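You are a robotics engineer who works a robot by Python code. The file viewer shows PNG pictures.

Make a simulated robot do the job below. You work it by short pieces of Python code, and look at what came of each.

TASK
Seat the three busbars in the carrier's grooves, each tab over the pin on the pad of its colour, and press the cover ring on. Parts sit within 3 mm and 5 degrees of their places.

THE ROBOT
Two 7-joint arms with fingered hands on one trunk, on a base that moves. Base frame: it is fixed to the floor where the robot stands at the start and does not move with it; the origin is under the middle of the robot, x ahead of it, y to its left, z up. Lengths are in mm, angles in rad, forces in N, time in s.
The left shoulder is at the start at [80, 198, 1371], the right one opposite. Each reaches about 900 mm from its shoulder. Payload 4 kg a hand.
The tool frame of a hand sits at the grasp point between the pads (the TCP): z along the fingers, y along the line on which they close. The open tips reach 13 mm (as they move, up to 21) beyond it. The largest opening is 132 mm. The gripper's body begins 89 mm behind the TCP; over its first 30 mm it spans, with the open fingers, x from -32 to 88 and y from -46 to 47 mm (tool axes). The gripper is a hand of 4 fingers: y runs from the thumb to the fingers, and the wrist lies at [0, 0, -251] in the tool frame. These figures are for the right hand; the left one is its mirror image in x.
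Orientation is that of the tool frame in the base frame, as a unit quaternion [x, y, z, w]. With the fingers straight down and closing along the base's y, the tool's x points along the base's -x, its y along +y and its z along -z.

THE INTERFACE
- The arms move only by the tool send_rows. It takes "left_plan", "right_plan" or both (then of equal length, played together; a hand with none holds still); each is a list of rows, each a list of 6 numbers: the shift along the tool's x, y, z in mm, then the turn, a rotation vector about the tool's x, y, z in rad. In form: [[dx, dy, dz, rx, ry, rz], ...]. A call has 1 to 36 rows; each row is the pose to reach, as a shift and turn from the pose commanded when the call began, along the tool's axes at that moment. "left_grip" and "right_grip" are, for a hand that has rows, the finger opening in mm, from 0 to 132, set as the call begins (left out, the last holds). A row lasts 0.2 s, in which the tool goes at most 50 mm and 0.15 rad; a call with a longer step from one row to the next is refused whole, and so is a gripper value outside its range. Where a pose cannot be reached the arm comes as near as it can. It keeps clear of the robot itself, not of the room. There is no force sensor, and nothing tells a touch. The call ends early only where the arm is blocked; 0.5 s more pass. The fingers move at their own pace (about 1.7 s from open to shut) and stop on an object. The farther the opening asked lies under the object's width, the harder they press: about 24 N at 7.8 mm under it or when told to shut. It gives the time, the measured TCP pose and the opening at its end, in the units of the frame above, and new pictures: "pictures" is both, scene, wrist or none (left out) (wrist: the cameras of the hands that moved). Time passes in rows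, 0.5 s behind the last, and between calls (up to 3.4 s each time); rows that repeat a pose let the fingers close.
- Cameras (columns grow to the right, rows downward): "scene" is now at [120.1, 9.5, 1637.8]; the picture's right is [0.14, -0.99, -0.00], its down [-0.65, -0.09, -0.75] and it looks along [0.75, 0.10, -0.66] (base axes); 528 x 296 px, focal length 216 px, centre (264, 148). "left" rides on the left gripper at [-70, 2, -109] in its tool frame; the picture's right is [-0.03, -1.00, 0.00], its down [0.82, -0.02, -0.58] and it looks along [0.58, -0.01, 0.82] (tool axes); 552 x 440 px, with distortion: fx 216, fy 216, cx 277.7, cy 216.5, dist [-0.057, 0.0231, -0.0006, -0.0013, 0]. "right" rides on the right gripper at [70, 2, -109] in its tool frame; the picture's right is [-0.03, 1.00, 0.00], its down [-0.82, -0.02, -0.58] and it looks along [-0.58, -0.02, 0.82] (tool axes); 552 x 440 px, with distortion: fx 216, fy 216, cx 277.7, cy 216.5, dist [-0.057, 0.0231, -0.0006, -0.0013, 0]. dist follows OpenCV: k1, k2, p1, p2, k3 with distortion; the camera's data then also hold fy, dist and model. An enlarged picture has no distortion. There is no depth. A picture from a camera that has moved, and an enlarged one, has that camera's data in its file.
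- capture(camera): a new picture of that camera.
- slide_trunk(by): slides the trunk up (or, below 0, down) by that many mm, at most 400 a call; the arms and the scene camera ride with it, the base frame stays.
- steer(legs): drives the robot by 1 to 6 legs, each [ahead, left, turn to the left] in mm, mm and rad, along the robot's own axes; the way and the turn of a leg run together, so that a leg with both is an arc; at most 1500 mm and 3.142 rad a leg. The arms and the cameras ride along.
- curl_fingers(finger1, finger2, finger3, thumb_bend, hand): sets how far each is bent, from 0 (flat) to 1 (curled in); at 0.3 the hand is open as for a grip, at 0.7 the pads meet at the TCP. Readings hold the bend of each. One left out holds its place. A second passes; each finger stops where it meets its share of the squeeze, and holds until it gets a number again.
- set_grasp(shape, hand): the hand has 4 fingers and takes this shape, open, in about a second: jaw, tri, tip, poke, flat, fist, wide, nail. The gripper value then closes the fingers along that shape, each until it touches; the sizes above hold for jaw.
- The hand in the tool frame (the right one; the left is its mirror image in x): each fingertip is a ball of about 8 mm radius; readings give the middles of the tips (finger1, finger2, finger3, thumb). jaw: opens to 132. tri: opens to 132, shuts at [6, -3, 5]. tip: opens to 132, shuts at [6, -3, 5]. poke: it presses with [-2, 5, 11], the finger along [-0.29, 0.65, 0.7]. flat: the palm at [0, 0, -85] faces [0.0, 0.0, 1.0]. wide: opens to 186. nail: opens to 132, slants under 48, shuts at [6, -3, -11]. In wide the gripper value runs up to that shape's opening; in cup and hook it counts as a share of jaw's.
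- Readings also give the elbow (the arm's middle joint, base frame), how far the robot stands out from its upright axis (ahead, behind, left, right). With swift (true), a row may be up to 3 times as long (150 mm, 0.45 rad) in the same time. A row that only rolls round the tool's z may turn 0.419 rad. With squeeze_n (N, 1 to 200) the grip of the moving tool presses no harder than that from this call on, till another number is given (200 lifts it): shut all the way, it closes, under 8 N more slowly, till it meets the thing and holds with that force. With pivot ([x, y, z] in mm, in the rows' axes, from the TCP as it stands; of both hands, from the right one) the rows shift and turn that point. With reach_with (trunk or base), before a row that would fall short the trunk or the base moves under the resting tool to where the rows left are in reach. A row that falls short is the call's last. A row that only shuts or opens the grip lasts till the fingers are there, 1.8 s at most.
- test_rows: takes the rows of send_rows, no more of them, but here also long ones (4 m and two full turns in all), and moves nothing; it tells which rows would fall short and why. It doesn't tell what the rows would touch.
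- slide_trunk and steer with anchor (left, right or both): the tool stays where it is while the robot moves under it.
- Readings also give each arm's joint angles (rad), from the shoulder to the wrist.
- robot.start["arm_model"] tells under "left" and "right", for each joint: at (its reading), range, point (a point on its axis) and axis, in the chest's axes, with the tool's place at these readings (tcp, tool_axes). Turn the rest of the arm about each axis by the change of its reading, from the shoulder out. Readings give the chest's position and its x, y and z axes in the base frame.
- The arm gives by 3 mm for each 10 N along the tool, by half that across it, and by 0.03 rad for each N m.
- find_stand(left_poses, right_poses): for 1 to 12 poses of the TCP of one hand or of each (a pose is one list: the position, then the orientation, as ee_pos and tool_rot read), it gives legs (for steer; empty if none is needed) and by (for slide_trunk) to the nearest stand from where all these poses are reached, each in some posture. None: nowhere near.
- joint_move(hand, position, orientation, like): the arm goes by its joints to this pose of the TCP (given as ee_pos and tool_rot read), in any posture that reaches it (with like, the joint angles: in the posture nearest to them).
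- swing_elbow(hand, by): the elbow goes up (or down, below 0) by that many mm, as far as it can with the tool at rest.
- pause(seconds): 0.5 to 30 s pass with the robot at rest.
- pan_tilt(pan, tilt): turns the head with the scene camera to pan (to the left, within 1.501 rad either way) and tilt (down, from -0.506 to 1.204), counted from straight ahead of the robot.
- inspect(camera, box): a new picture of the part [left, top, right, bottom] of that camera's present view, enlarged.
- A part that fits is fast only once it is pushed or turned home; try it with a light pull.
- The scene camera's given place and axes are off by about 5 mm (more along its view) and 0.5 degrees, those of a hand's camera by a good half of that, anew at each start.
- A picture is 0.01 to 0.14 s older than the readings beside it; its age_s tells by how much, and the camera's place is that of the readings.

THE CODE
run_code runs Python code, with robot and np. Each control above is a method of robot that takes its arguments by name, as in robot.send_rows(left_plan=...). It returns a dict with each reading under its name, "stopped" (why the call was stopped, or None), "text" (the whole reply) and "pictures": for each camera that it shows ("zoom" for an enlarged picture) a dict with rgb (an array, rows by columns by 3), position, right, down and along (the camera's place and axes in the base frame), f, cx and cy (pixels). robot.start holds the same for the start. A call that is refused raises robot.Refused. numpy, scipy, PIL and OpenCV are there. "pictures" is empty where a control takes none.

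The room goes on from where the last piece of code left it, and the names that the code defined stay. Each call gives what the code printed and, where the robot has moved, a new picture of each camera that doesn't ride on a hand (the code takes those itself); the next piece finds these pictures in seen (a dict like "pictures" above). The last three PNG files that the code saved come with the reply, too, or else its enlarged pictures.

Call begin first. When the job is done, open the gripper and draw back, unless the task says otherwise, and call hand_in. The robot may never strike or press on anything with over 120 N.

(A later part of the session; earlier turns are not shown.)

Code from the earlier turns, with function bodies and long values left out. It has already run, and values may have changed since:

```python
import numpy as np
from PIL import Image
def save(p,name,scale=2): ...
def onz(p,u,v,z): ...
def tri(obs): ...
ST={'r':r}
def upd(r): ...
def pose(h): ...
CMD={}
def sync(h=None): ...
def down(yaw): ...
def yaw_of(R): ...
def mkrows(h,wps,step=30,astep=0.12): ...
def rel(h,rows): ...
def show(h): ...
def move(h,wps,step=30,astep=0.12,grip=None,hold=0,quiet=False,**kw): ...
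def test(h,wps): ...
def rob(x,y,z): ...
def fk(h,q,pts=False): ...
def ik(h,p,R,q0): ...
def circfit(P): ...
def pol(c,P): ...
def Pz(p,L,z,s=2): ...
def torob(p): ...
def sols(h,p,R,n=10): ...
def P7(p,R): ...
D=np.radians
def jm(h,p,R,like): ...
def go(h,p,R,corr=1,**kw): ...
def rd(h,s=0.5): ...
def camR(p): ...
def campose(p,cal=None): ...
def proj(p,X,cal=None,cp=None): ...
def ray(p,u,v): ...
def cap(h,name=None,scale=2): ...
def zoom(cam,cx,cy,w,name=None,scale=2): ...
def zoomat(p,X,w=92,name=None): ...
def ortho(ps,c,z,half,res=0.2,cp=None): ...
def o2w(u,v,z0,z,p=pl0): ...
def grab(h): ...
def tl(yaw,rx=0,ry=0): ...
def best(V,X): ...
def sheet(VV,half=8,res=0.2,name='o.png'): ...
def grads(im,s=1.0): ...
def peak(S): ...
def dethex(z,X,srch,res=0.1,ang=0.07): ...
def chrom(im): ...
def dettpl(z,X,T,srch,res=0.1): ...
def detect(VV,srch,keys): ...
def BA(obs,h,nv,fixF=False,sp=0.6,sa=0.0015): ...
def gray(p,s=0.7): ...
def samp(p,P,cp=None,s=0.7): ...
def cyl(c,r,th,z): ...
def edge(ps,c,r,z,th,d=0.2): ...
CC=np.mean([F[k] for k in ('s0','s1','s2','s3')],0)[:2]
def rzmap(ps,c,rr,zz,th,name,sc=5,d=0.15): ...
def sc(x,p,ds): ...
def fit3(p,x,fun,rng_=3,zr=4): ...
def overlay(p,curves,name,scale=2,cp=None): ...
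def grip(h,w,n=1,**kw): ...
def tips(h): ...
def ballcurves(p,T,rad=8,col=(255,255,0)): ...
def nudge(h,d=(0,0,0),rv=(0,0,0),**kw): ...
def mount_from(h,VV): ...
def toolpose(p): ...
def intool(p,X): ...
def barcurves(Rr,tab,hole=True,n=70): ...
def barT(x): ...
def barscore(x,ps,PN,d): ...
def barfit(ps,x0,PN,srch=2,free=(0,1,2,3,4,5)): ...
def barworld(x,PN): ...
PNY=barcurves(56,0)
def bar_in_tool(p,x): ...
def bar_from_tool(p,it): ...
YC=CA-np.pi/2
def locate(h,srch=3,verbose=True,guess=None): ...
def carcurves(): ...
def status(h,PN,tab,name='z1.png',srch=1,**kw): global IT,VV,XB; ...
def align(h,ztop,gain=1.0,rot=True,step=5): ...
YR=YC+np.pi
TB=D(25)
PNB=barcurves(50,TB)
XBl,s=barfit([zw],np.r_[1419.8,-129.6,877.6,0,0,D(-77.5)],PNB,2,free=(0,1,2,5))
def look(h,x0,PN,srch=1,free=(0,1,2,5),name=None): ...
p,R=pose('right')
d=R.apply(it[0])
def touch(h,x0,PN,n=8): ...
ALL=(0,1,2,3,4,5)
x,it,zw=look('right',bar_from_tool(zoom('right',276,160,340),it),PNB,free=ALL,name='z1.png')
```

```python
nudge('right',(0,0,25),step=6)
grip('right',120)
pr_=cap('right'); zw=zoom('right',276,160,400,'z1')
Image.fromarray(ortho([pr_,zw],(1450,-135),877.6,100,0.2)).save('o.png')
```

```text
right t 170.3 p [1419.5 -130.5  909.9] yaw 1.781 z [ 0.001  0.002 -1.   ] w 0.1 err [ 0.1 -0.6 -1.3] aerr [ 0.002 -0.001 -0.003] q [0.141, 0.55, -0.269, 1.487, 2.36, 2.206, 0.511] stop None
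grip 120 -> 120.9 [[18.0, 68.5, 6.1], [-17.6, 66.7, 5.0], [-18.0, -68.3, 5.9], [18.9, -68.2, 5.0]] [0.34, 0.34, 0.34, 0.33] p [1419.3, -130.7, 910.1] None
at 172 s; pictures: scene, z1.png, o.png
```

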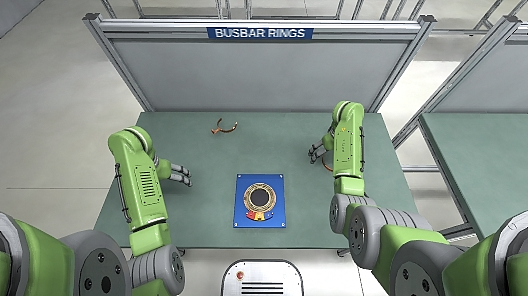

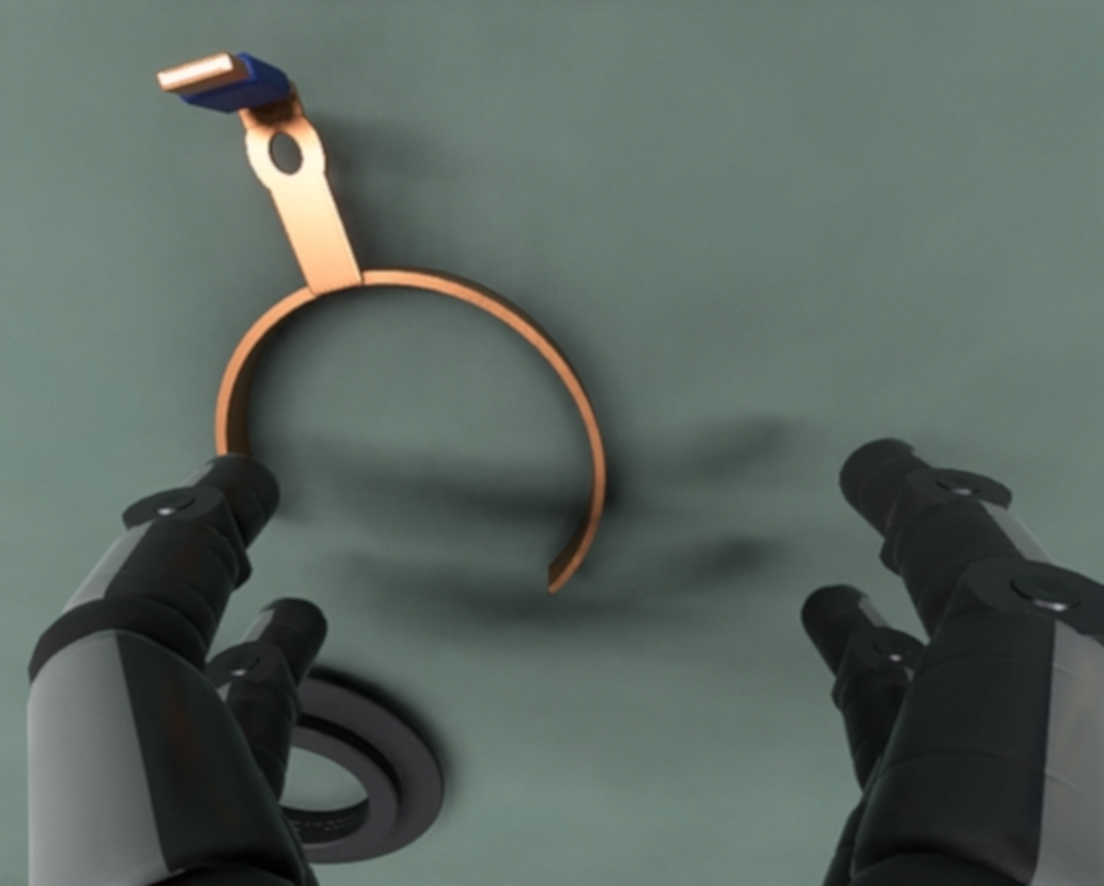

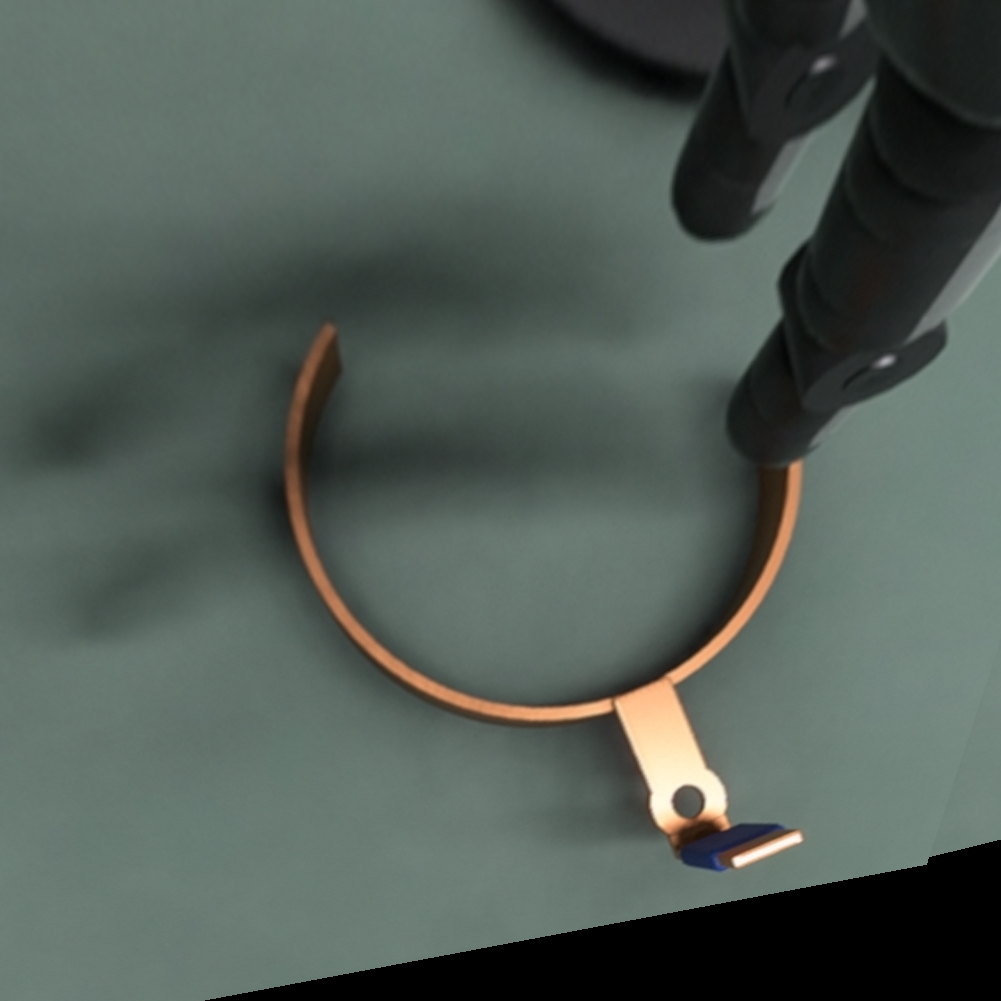

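```python
XBl,s=barfit([zw],np.r_[1458.8,-127.8,877.6,0,0,D(-91.8)],PNB,2,free=(0,1,2,5)); print(XBl.round(3),s)
go('right',np.r_[XBl[:2],908],down(XBl[5]+np.pi),corr=0,grip=114,step=12)
x,it,zw=look('right',XBl,PNB)
def centre(h,x,PN,zt,n=3,yoff=0.0):
    x,it,zw=look(h,x,PN)
    for i in range(n):
        e=it[0]-[0,yoff,zt]; p,R=pose(h); yb=it[1].apply([1,0,0]); ye=np.arctan2(yb[1],abs(yb[0]))*(1 if h=='right' else -1)
        if abs(e[2])<0.4 and np.linalg.norm(e[:2])<0.8: break
        nudge(h,R.apply(e),step=6,hold=2,quiet=True); x,it,zw=look(h,x,PN)
    return x,it
x,it=centre('right',x,PNB,12,1)
x,it=centre('right',x,PNB,0.6)
grip('right',102)
grip('right',88,squeeze_n=14)
x,it,zw=look('right',x,PNB,free=ALL)
nudge('right',(0,0,5),step=2.5,hold=2)
x,it,zw=look('right',bar_from_tool(zoom('right',276,160,340),it),PNB,free=ALL,name='z1.png'); print(ST['r']['right_fingertips'])
```

```text
[1458.419 -127.876  878.648    0.       0.      -1.614] 0.704666256904602
right t 173.0 p [1458.2 -128.1  909.2] yaw 1.528 z [-0.003 -0.006 -1.   ] w 109.8 err [-0.2 -0.2  1.2] aerr [-0.006  0.003  0.001] q [0.227, 0.571, -0.262, 1.442, 2.375, 2.187, 0.693] stop None
cmd z 908.0 fit [1458.202 -127.185  876.764    0.       0.      -1.616] score 0.72 in tool [-0.16  1.42 32.22] tipz [6.1, 5.7, 5.5, 6.0]
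cmd z 908.0 fit [1458.202 -127.193  876.755    0.       0.      -1.616] score 0.73 in tool [-0.15  1.42 32.23] tipz [6.1, 5.7, 5.5, 6.0]
cmd z 887.8 fit [1458.542 -126.597  878.714    0.       0.      -1.615] score 0.73 in tool [ 0.09 -0.27  9.65] tipz [6.0, 4.4, 5.4, 5.6]
cmd z 887.8 fit [1458.566 -126.593  878.681    0.       0.      -1.616] score 0.73 in tool [ 0.09 -0.29  9.69] tipz [6.0, 4.4, 5.4, 5.6]
cmd z 878.7 fit [1456.87  -128.096  878.021    0.       0.      -1.618] score 0.73 in tool [ 0.16 -0.17  0.63] tipz [6.0, 4.4, 5.4, 5.6]
grip 102 -> 99.7 [[18.0, 58.7, 5.5], [-18.4, 58.3, 5.1], [-17.4, -58.9, 5.5], [19.6, -59.3, 4.7]] [0.39, 0.39, 0.39, 0.4] p [1458.4, -128.4, 878.8] None
grip 88 -> 90.3 [[17.5, 52.4, 5.7], [-17.6, 52.7, 4.6], [-17.9, -53.2, 4.8], [18.7, -52.7, 5.9]] [0.43, 0.43, 0.42, 0.43] p [1458.4, -128.3, 878.9] None
cmd z 878.7 fit [1456.059 -128.765  878.026    0.001    0.      -1.596] score 0.68 in tool [0.98 0.7  0.84] tipz [5.7, 4.6, 4.8, 5.9]
right t 179.1 p [1458.1 -128.2  882.5] yaw 1.528 z [-0.002 -0.004 -1.   ] w 91.3 err [ 0.9 -0.3 -1.2] aerr [-0.004  0.002  0.001] q [0.223, 0.574, -0.276, 1.367, 2.452, 2.054, 0.771] stop None
cmd z 883.7 fit [1456.749 -128.383  881.816    0.016    0.004   -1.595] score 0.67 in tool [0.95 0.82 1.14] tipz [5.7, 4.6, 6.2, 5.9]
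[[17.5, 52.4, 5.7], [-17.6, 52.7, 4.6], [-18.2, -52.9, 6.2], [18.7, -52.7, 5.9]]
at 179 s; pictures: scene, z1.png
```

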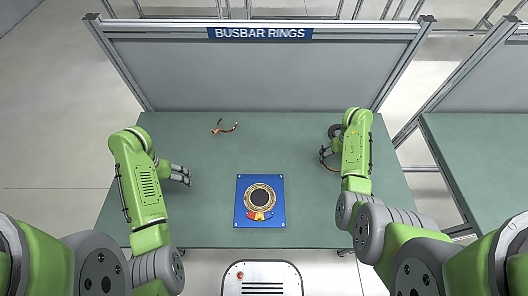

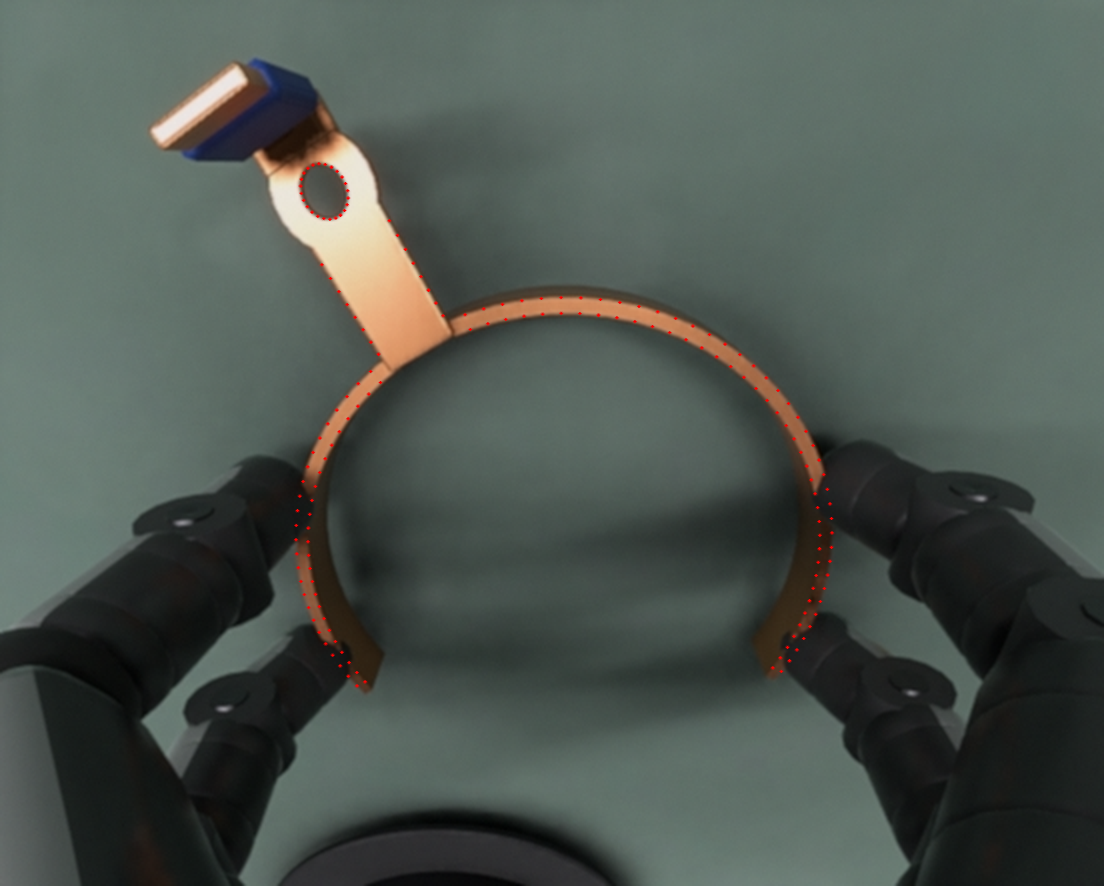

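```python
for i in range(2):
    upd(robot.pause(seconds=4))
    x,it,zw=look('right',bar_from_tool(zoom('right',276,160,340),it),PNB,free=ALL,name='z1.png'); print(ST['r']['right_fingertips'],it[1].as_matrix()[:,2].round(3))
```

```text
cmd z 883.7 fit [1456.826 -128.436  881.897    0.018    0.01    -1.594] score 0.68 in tool [1.   0.73 1.06] tipz [5.7, 4.6, 6.2, 5.9]
[[17.5, 52.4, 5.7], [-17.6, 52.7, 4.6], [-18.2, -52.9, 6.2], [18.7, -52.7, 5.9]] [ 0.024 -0.008 -1.   ]
cmd z 883.7 fit [1456.813 -128.418  881.891    0.018    0.008   -1.595] score 0.67 in tool [1.   0.75 1.08] tipz [5.7, 4.6, 6.2, 5.9]
[[17.5, 52.4, 5.7], [-17.6, 52.7, 4.6], [-18.2, -52.9, 6.2], [18.7, -52.7, 5.9]] [ 0.024 -0.006 -1.   ]
at 187 s; pictures: scene, z1.png
```

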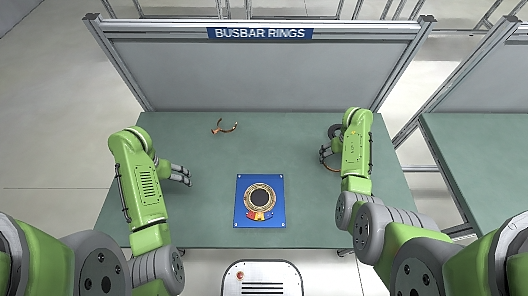

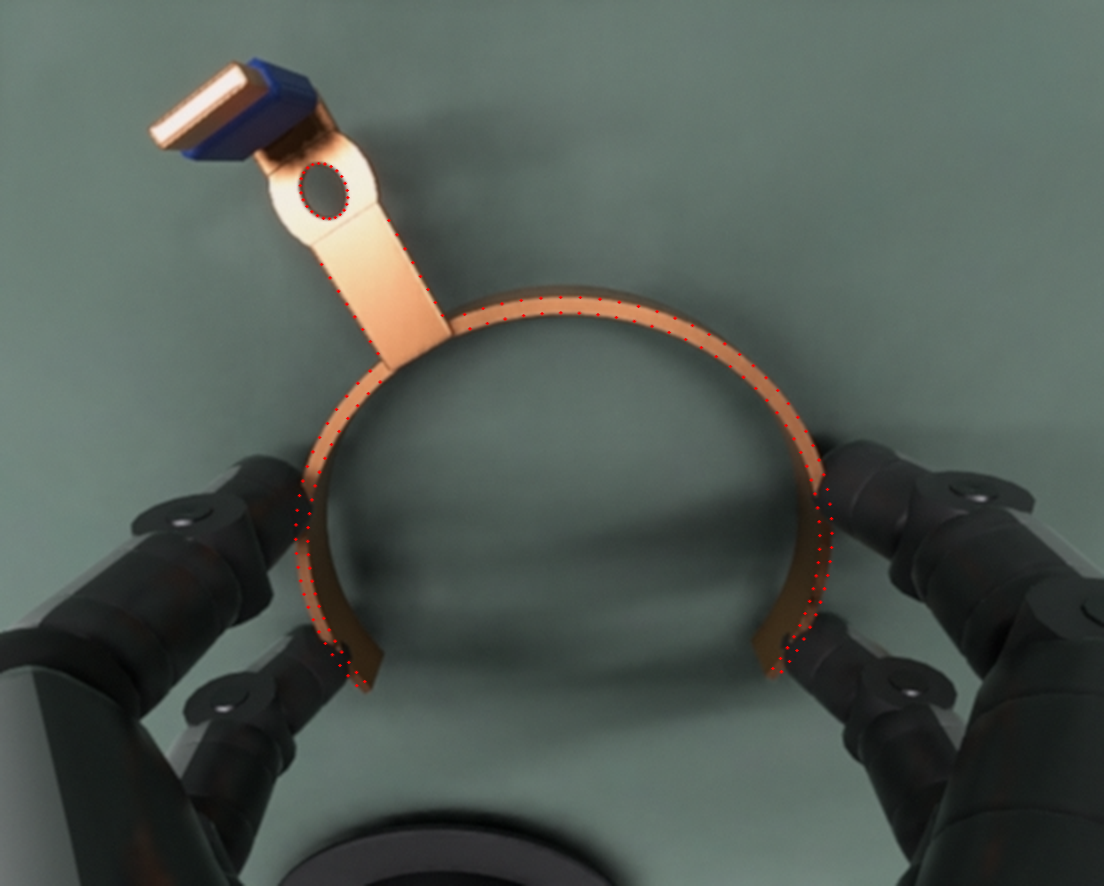

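```python
IT=it
nudge('right',(0,0,15),step=4,quiet=True)
sync('right'); move('right',[((1370,-260,905),down(YR)),((1300,-310,935),down(YR)),(np.r_[CC,935],down(YR))],step=13,astep=0.05)
status('right',PNB,TB)
```

```text
right t 196.1 p [1155.2 -321.   935.1] yaw 1.646 z [-0.003  0.003 -1.   ] w 91.3 err [-0.6  0.2  0.1] aerr [ 0.003  0.003 -0.001] q [-0.609, 0.161, -0.122, 1.932, 2.093, 2.583, 1.127] stop None
loc [ 0.068 -0.846 -0.391  0.001  0.001  0.001] {'s0': 0.3, 's1': 0.3, 's2': 0.3, 's3': 0.4, 'c0': 0.4, 'c1': 0.8, 'c2': 1.1, 'c3': 0.7, 'c5': 0.7}
bar dxy [-0.94 -0.41] top z 933.82 tilt [0.0251 0.0025] dyaw 0.0218 hole-pin [0.44 0.4 ] hole z 932.2 score 0.64 intool [0.9  0.88 0.97]
at 196 s; pictures: scene, z1.png
```

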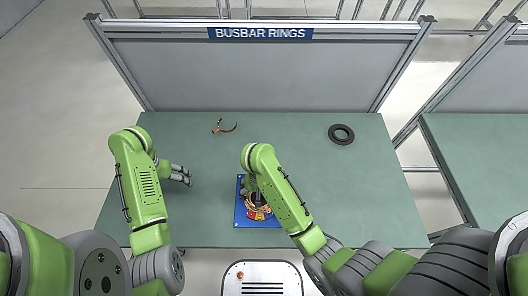

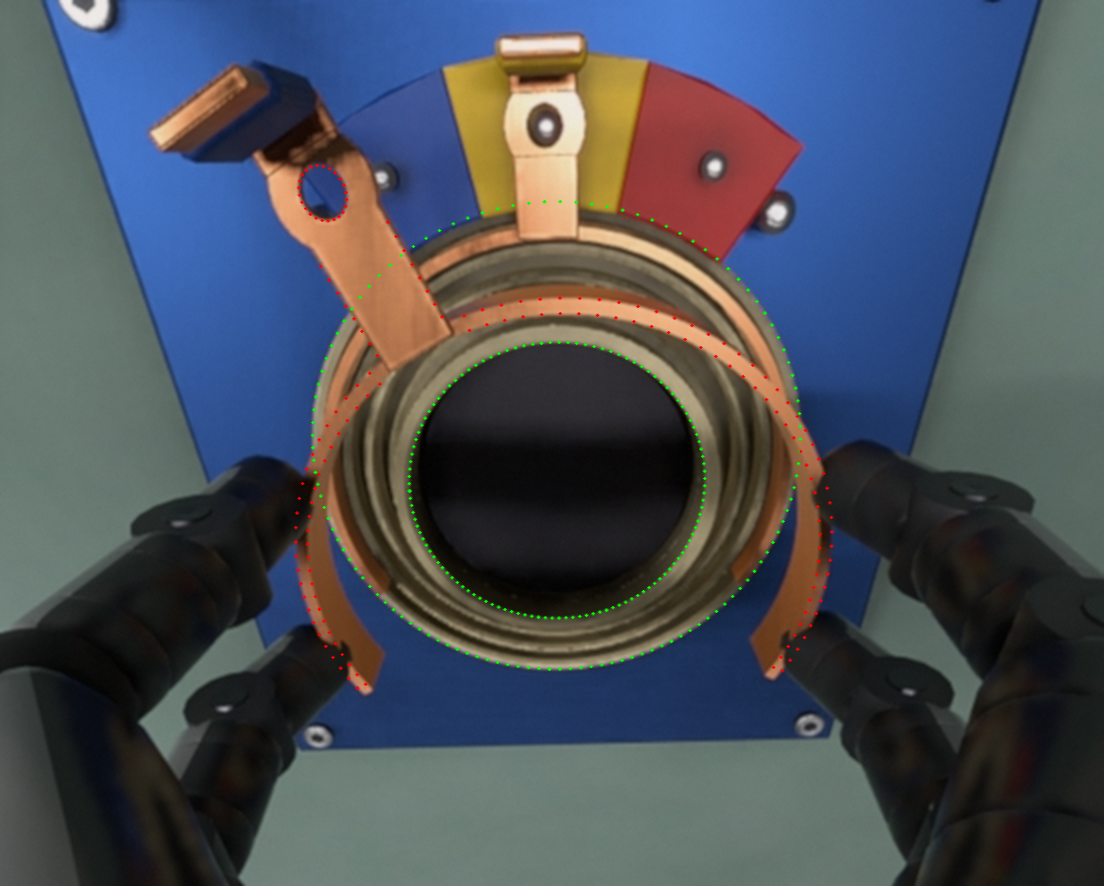

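```python
def align(h,ztop,gain=1.0,rot=True,step=5):
    bot=XB[:3]+barT(XB).apply([0,0,-10])
    d=np.r_[gain*(CC-bot[:2]),ztop-XB[2]]; nudge(h,d,(0,0,gain*(YC-XB[5]) if rot else 0),step=step,hold=2,quiet=True)
align('right',910); status('right',PNB,TB)
align('right',902.5,step=3); status('right',PNB,TB)
```

```text
loc [ 0.523 -0.015 -0.551  0.    -0.001 -0.001] {'s0': 0.1, 's1': 0.2, 's2': 0.2, 'c0': 0.2, 'c1': 0.7, 'c2': 1.6, 'c3': 1.1, 'c5': 0.8}
bar dxy [-0.1  -0.25] top z 909.87 tilt [0.0212 0.0023] dyaw 0.0008 hole-pin [-0.05 -0.2 ] hole z 908.4 score 0.68 intool [0.92 0.81 0.98]
loc [ 0.309 -0.139  0.482  0.002  0.001 -0.001] {'s0': 0.3, 's1': 0.3, 's2': 0.4, 'c0': 0.2, 'c1': 0.6, 'c2': 1.8, 'c3': 1.1, 'c5': 0.7}
bar dxy [-0.17  0.1 ] top z 903.21 tilt [ 0.0357 -0.005 ] dyaw -0.0026 hole-pin [-0.33  0.04] hole z 901.1 score 0.70 intool [0.86 0.91 0.98]
at 199 s; pictures: scene, z1.png
```

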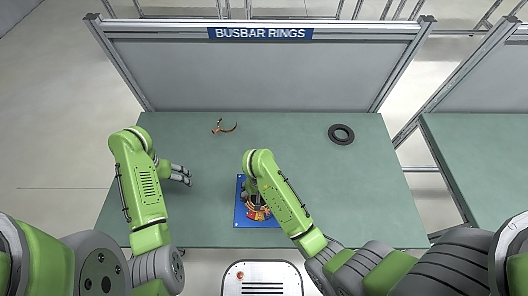

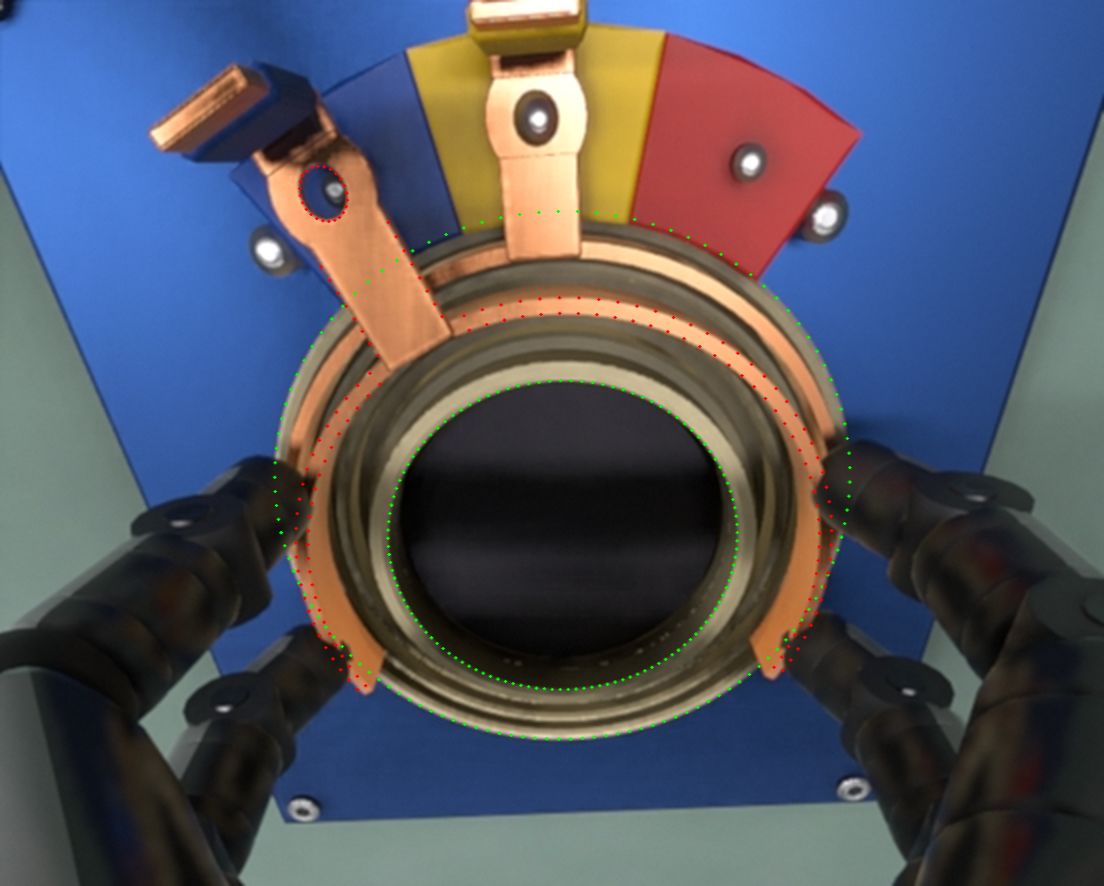

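```python
align('right',899.8,gain=0.7,rot=False,step=1.5); status('right',PNB,TB); print(CMD['right'][0])
align('right',XB[2]-1.5,gain=0.7,rot=False,step=1); status('right',PNB,TB); print(CMD['right'][0],ST['r']['right_fingertips'])
```

```text
loc [-0.196 -0.346 -0.408  0.001 -0.001 -0.001] {'s0': 0.3, 's1': 0.2, 's2': 0.4, 'c0': 0.3, 'c1': 0.6, 'c2': 1.8, 'c3': 1.2, 'c5': 0.8}
bar dxy [-0.56 -0.09] top z 899.36 tilt [0.0354 0.0019] dyaw -0.0020 hole-pin [-0.69 -0.12] hole z 897.0 score 0.68 intool [0.88 0.86 1.15]
[1156.94308119 -321.31682508  900.39615878]
loc [-0.2   -0.354 -0.449  0.001 -0.001 -0.001] {'s0': 0.3, 's1': 0.3, 's2': 0.5, 'c0': 0.1, 'c1': 0.7, 'c2': 1.9, 'c3': 1.1, 'c5': 0.7}
bar dxy [-0.59 -0.19] top z 899.13 tilt [0.0348 0.0012] dyaw -0.0037 hole-pin [-0.83 -0.28] hole z 896.9 score 0.67 intool [0.87 0.88 1.08]
[1157.3500361  -321.50134939  898.89615878] [[17.5, 52.4, 5.7], [-18.4, 53.4, 5.7], [-18.2, -52.9, 6.2], [18.7, -52.7, 5.9]]
at 201 s; pictures: scene, z1.png
```

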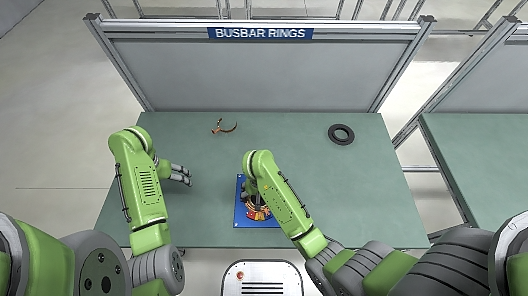

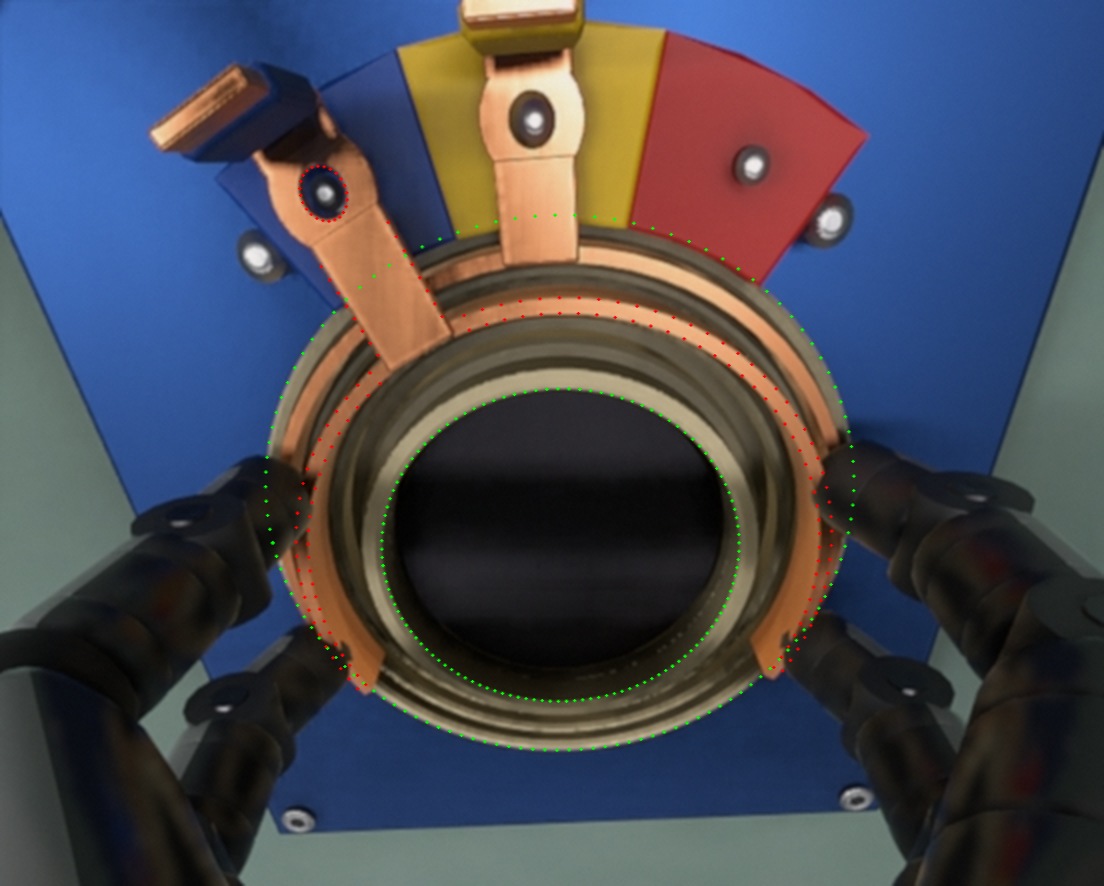

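```python
nudge('right',(0.2,0,2.8),step=1.4,hold=2,quiet=True); status('right',PNB,TB)
align('right',899.0,gain=0.8,rot=False,step=1); status('right',PNB,TB); print(CMD['right'][0])
```

```text
loc [-0.407 -0.215 -0.271  0.001 -0.002 -0.001] {'s0': 0.3, 's1': 0.3, 's2': 0.3, 'c0': 0.3, 'c1': 1.1, 'c2': 1.9, 'c3': 1.5, 'c5': 0.5}
bar dxy [ 0.01 -0.31] top z 900.01 tilt [ 0.032  -0.0028] dyaw -0.0030 hole-pin [-0.18 -0.38] hole z 898.1 score 0.67 intool [0.79 0.82 1.05]
loc [ 0.794 -0.873 -0.271 -0.    -0.    -0.001] {'s0': 0.4, 's1': 0.5, 's2': 0.4, 'c0': 0.3, 'c1': 0.6, 'c2': 2.1, 'c3': 1.3, 'c5': 0.3}
bar dxy [-0.06 -0.22] top z 900.12 tilt [ 0.0372 -0.0014] dyaw -0.0017 hole-pin [-0.17 -0.24] hole z 897.8 score 0.67 intool [0.79 0.82 0.97]
[1157.52221499 -321.51296039  900.68614384]
at 203 s; pictures: scene, z1.png
```

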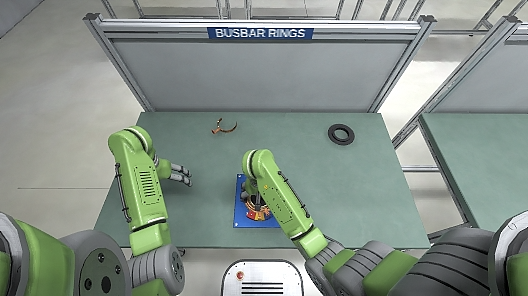

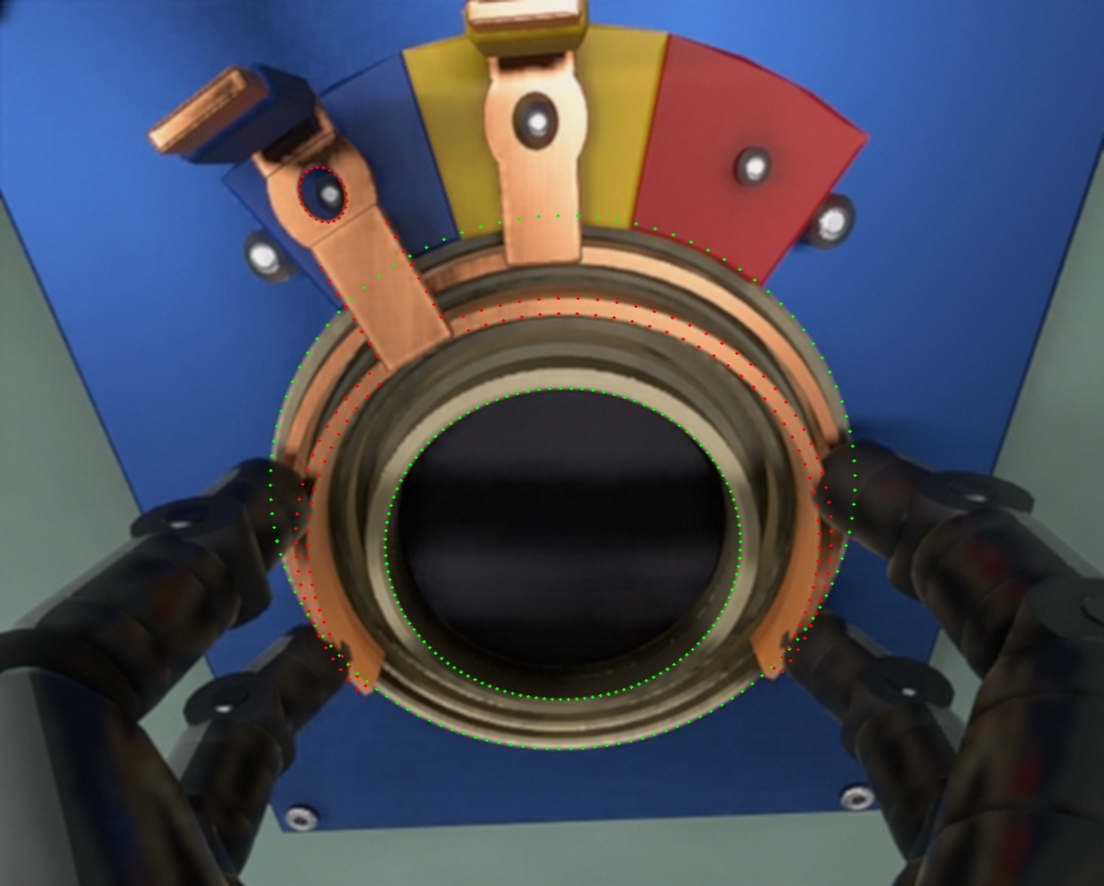

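```python
nudge('right',(0,0,-1.3),step=1,hold=2,quiet=True); status('right',PNB,TB)
if np.linalg.norm(XB[:2]-CC-[0,-0.3])<0.6:
    grip('right',92,n=3); status('right',PNB,TB,'z2.png')
```

```text
loc [-0.365  0.26  -0.568  0.    -0.    -0.   ] {'s0': 0.6, 's1': 0.5, 's2': 0.6, 'c0': 0.3, 'c1': 0.7, 'c2': 2.0, 'c3': 1.3, 'c5': 0.2}
bar dxy [ 0.13 -0.12] top z 899.28 tilt [0.0376 0.001 ] dyaw -0.0018 hole-pin [ 0.02 -0.14] hole z 896.8 score 0.67 intool [0.81 0.82 1.04]
grip 92 -> 93.8 [[18.1, 53.7, 5.7], [-18.2, 54.1, 6.0], [-18.4, -54.3, 5.7], [19.6, -53.0, 6.2]] [0.42, 0.42, 0.42, 0.42] p [1155.7, -322.4, 898.5] None
loc [-0.296  0.308 -0.563  0.    -0.    -0.   ] {'s0': 0.3, 's1': 0.2, 's2': 0.3, 'c0': 0.3, 'c1': 0.5, 'c2': 2.0, 'c3': 1.2, 'c5': 0.4}
bar dxy [-0.13 -0.45] top z 898.41 tilt [0.0599 0.0035] dyaw -0.0129 hole-pin [-0.96 -0.78] hole z 894.5 score 0.72 intool [1.05 1.48 1.75]
at 205 s; pictures: scene, z1.png, z2.png
```

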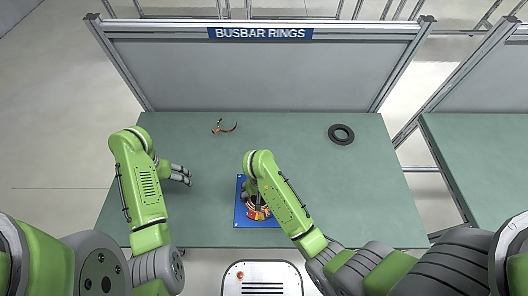

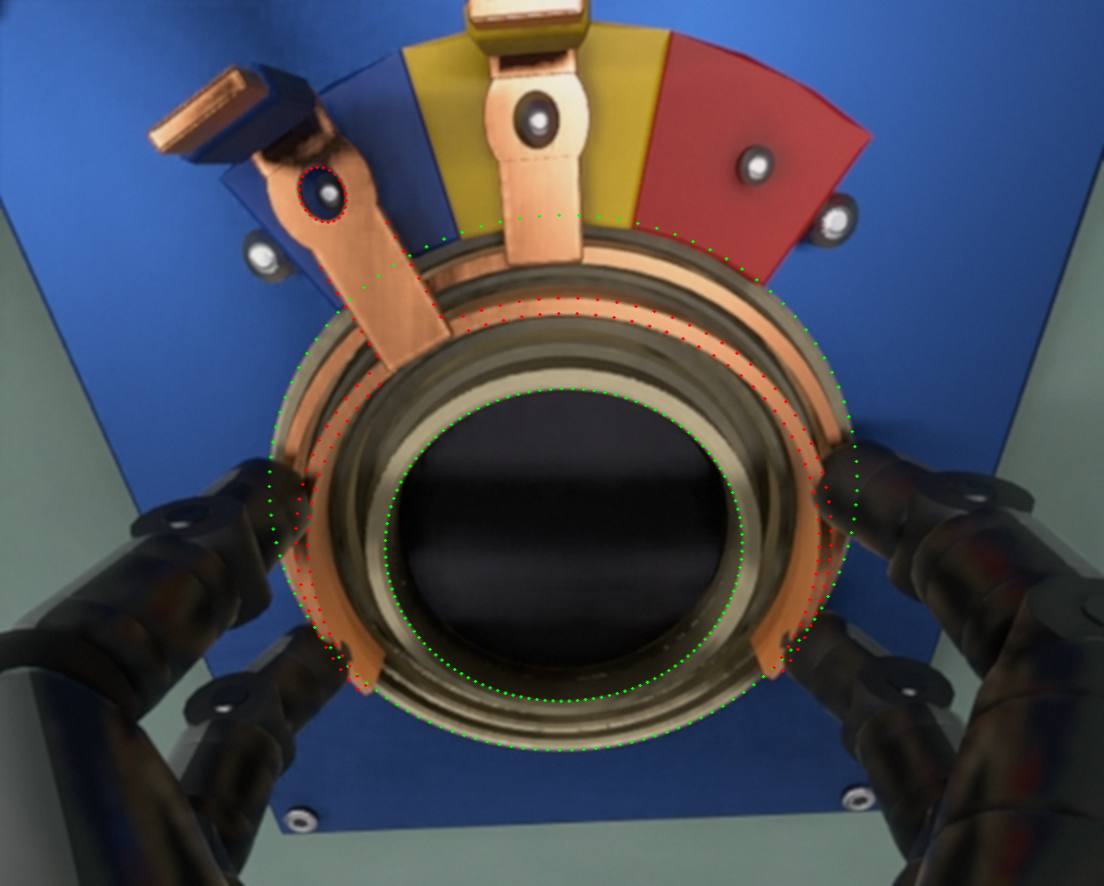

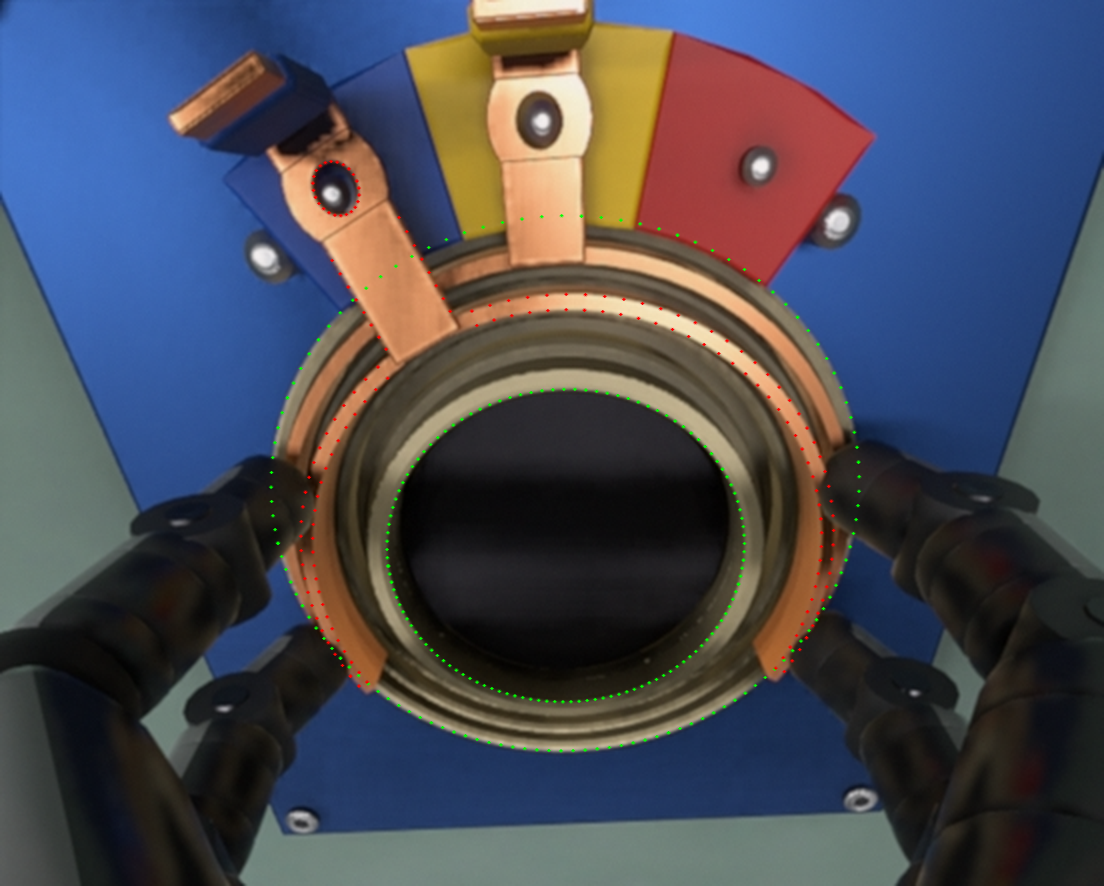

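```python
grip('right',97,n=3)
nudge('right',(0,0,2),step=1,hold=2,quiet=True)
grip('right',108)
VV=locate('right'); W=VV['zs']['W']
def seat(W,PN,tab,name):
    best_=None
    for z in (890.6,894,897.5):
        x,s=barfit([W],np.r_[CC,z,0,0,YC],PN,1)
        if best_ is None or s>best_[1]: best_=(x,s)
    x,s=best_; hole=x[:3]+barT(x).apply([73*np.cos(tab),73*np.sin(tab),0]); pin=CC+73*np.array([np.cos(YC+tab),np.sin(YC+tab)])
    print('bar dxy',(x[:2]-CC).round(2),'top z %.2f'%x[2],'tilt',x[3:5].round(4),'dyaw %.4f'%(x[5]-YC),'hole-pin',(hole[:2]-pin).round(2),'hole z %.1f'%hole[2],'score %.2f'%s)
    if name: overlay(W,carcurves()+[(barworld(x,PN),(255,0,0))],name)
    return x
seat(W,PNB,TB,'z1.png'); seat(W,PNY,0,None);
```

```text
grip 97 -> 95.1 [[18.4, 56.4, 5.9], [-17.2, 56.0, 5.0], [-18.8, -54.6, 5.8], [18.6, -54.8, 6.1]] [0.41, 0.41, 0.41, 0.42] p [1155.6, -322.4, 898.1] None
grip 108 -> 107.5 [[17.9, 61.6, 6.3], [-18.2, 62.0, 5.5], [-18.3, -61.2, 5.3], [18.1, -62.1, 6.1]] [0.37, 0.37, 0.38, 0.38] p [1157.9, -322.1, 901.1] None
loc [ 0.878  0.594  0.212  0.001 -0.001 -0.   ] {'s0': 0.3, 's1': 0.4, 's2': 0.4, 'c0': 0.3, 'c1': 0.5, 'c2': 2.0, 'c3': 1.3, 'c5': 0.3}
bar dxy [ 0.11 -0.18] top z 890.48 tilt [ 0.0023 -0.0078] dyaw 0.0047 hole-pin [ 0.4  -0.01] hole z 890.6 score 0.72
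bar dxy [-0.06 -0.26] top z 890.46 tilt [ 0.0147 -0.0001] dyaw 0.0074 hole-pin [ 0.48 -0.2 ] hole z 889.4 score 0.67
at 207 s; pictures: scene, z1.png
```

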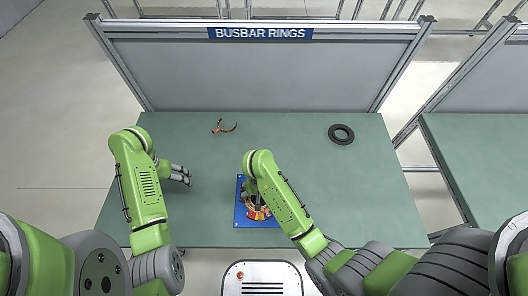

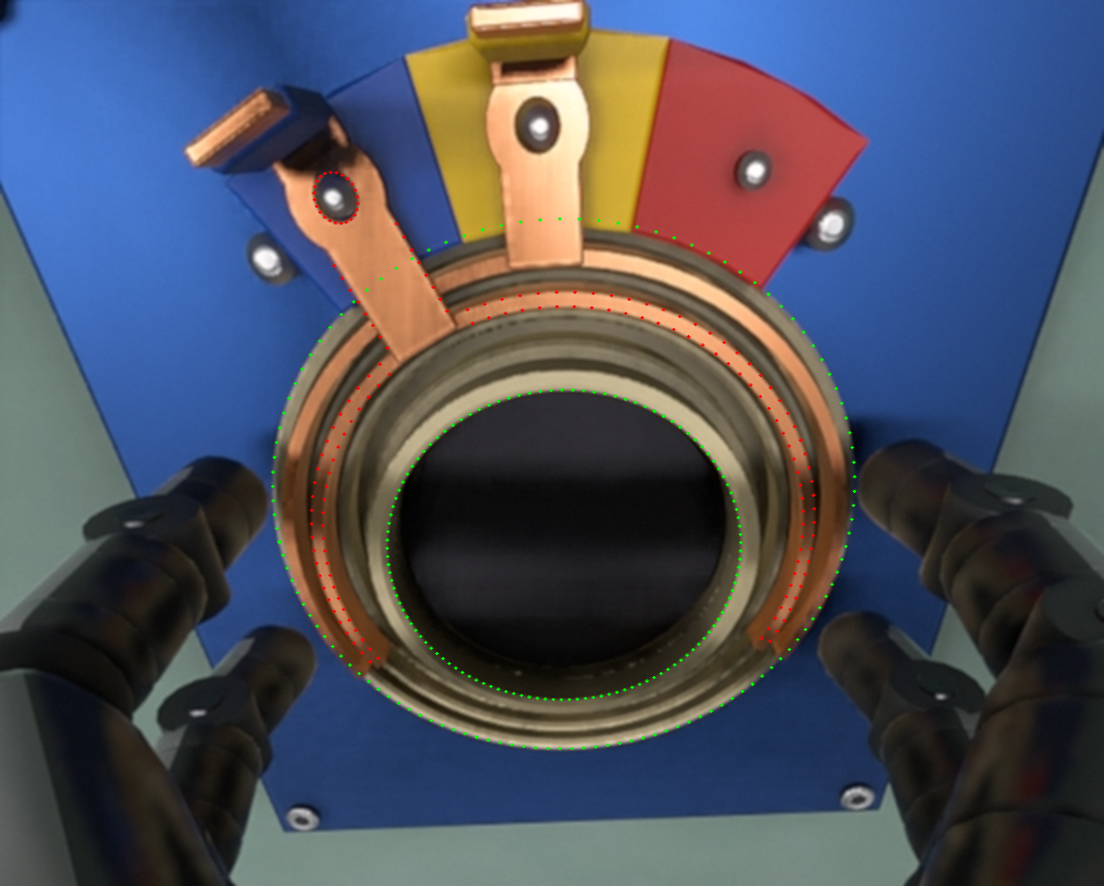

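```python
nudge('right',(0,0,50),step=10,quiet=True)
sync('right'); move('right',[((1350,-300,955),down(YR)),(rob(480,-330,960),down(YR))],step=25)
zoom('scene',260,203,88,'z1')
r=upd(robot.steer(legs=[[135,0,0]])); sync(); print(r['text'])
r=upd(robot.pan_tilt(pan=0,tilt=1.15))
```

```text
right t 213.0 p [1488.8 -197.   962.5] yaw 1.649 z [-0.003  0.003 -1.   ] w 107.6 err [-2.1  0.4  2.5] aerr [0.003 0.003 0.002] q [0.321, 0.25, 0.061, 1.689, 2.039, 2.651, 0.14] stop None
t: 215.0
left_ee_pos: [828.4, -191.3, 971.5]
left_tool_rot: [0.575, 0.818, -0.002, 0.0]
left_gripper_width: 126.6
left_shape: jaw
left_bend: [0.32, 0.32, 0.32, 0.32]
left_fingertips: [[-17.3, 70.3, 4.3], [18.5, 70.6, 5.8], [18.2, -70.6, 5.6], [-18.6, -70.4, 6.4]]
left_joint angles: [0.393, -0.572, 1.206, 1.208, 2.276, 2.332, 0.588]
left_elbow: [967.3, -464.7, 1178.0]
right_ee_pos: [1479.0, -58.1, 962.8]
right_tool_rot: [0.734, -0.679, -0.001, 0.0]
right_gripper_width: 107.6
right_shape: jaw
right_bend: [0.37, 0.37, 0.38, 0.38]
right_fingertips: [[17.9, 61.6, 6.3], [-18.2, 62.0, 5.5], [-17.5, -61.7, 6.0], [18.1, -62.1, 6.1]]
right_joint angles: [0.321, 0.25, 0.061, 1.689, 2.037, 2.651, 0.14]
right_elbow: [1408.5, -347.7, 1120.5]
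trunk travel left (down, up): [-842.0, -2.0]
robot x, y, heading: [1189.7, -562.6, 1.648]
stands out: [533.0, 275.0, 413.0, 406.0]
chest position: [1185.4, -560.5, 1432.1]
chest axes: [[-0.0734, 0.9973, -0.0033], [-0.9973, -0.0734, 0.0001], [-0.0001, 0.0033, 1.0]]
head pan, tilt: [0.002, 1.002]
at 216 s; pictures: scene, z1.png
```

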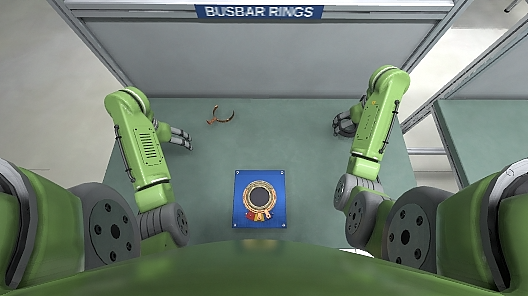

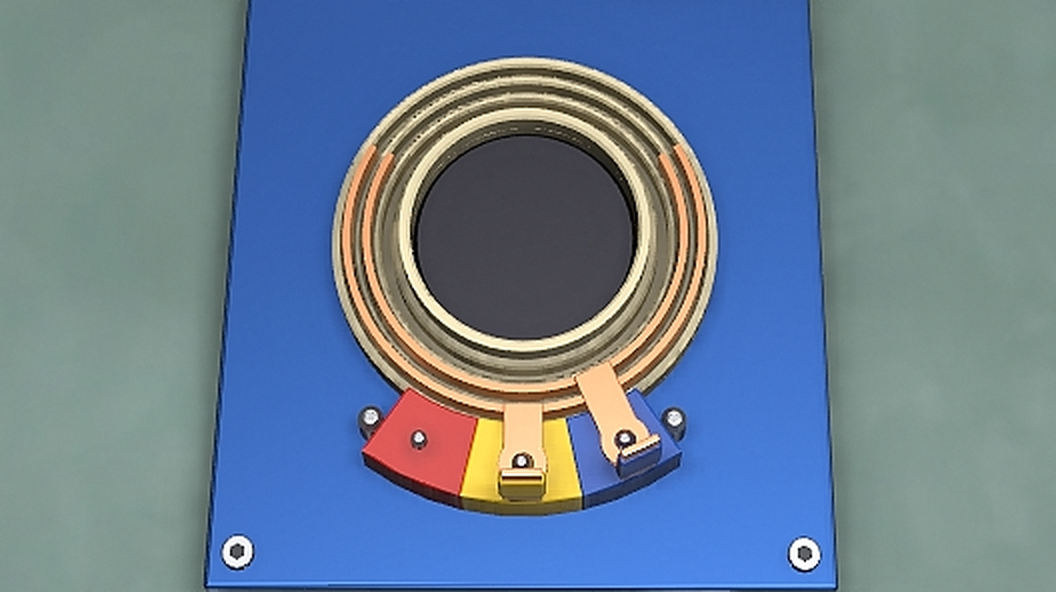

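```python
zr=zoom('scene',222,110,88,'z1'); zc2=zoom('scene',260,200,110,'z2')
test('left',[((968,20,945),down(D(-104))),((968,36,878),down(D(-104))),((968,36,940),down(D(-104))),((1100,-200,940),down(YC)),(np.r_[CC,940],down(YC)),(np.r_[CC,898],down(YC))])
```

```text
every row is in reach
left fingertips at the last pose, as now bent (base frame): [[1229.0, -335.0, 896.0], [1226.0, -300.0, 895.0], [1085.0, -310.0, 895.0], [1088.0, -347.0, 895.0]]
at 216 s; pictures: scene, z1.png, z2.png
```

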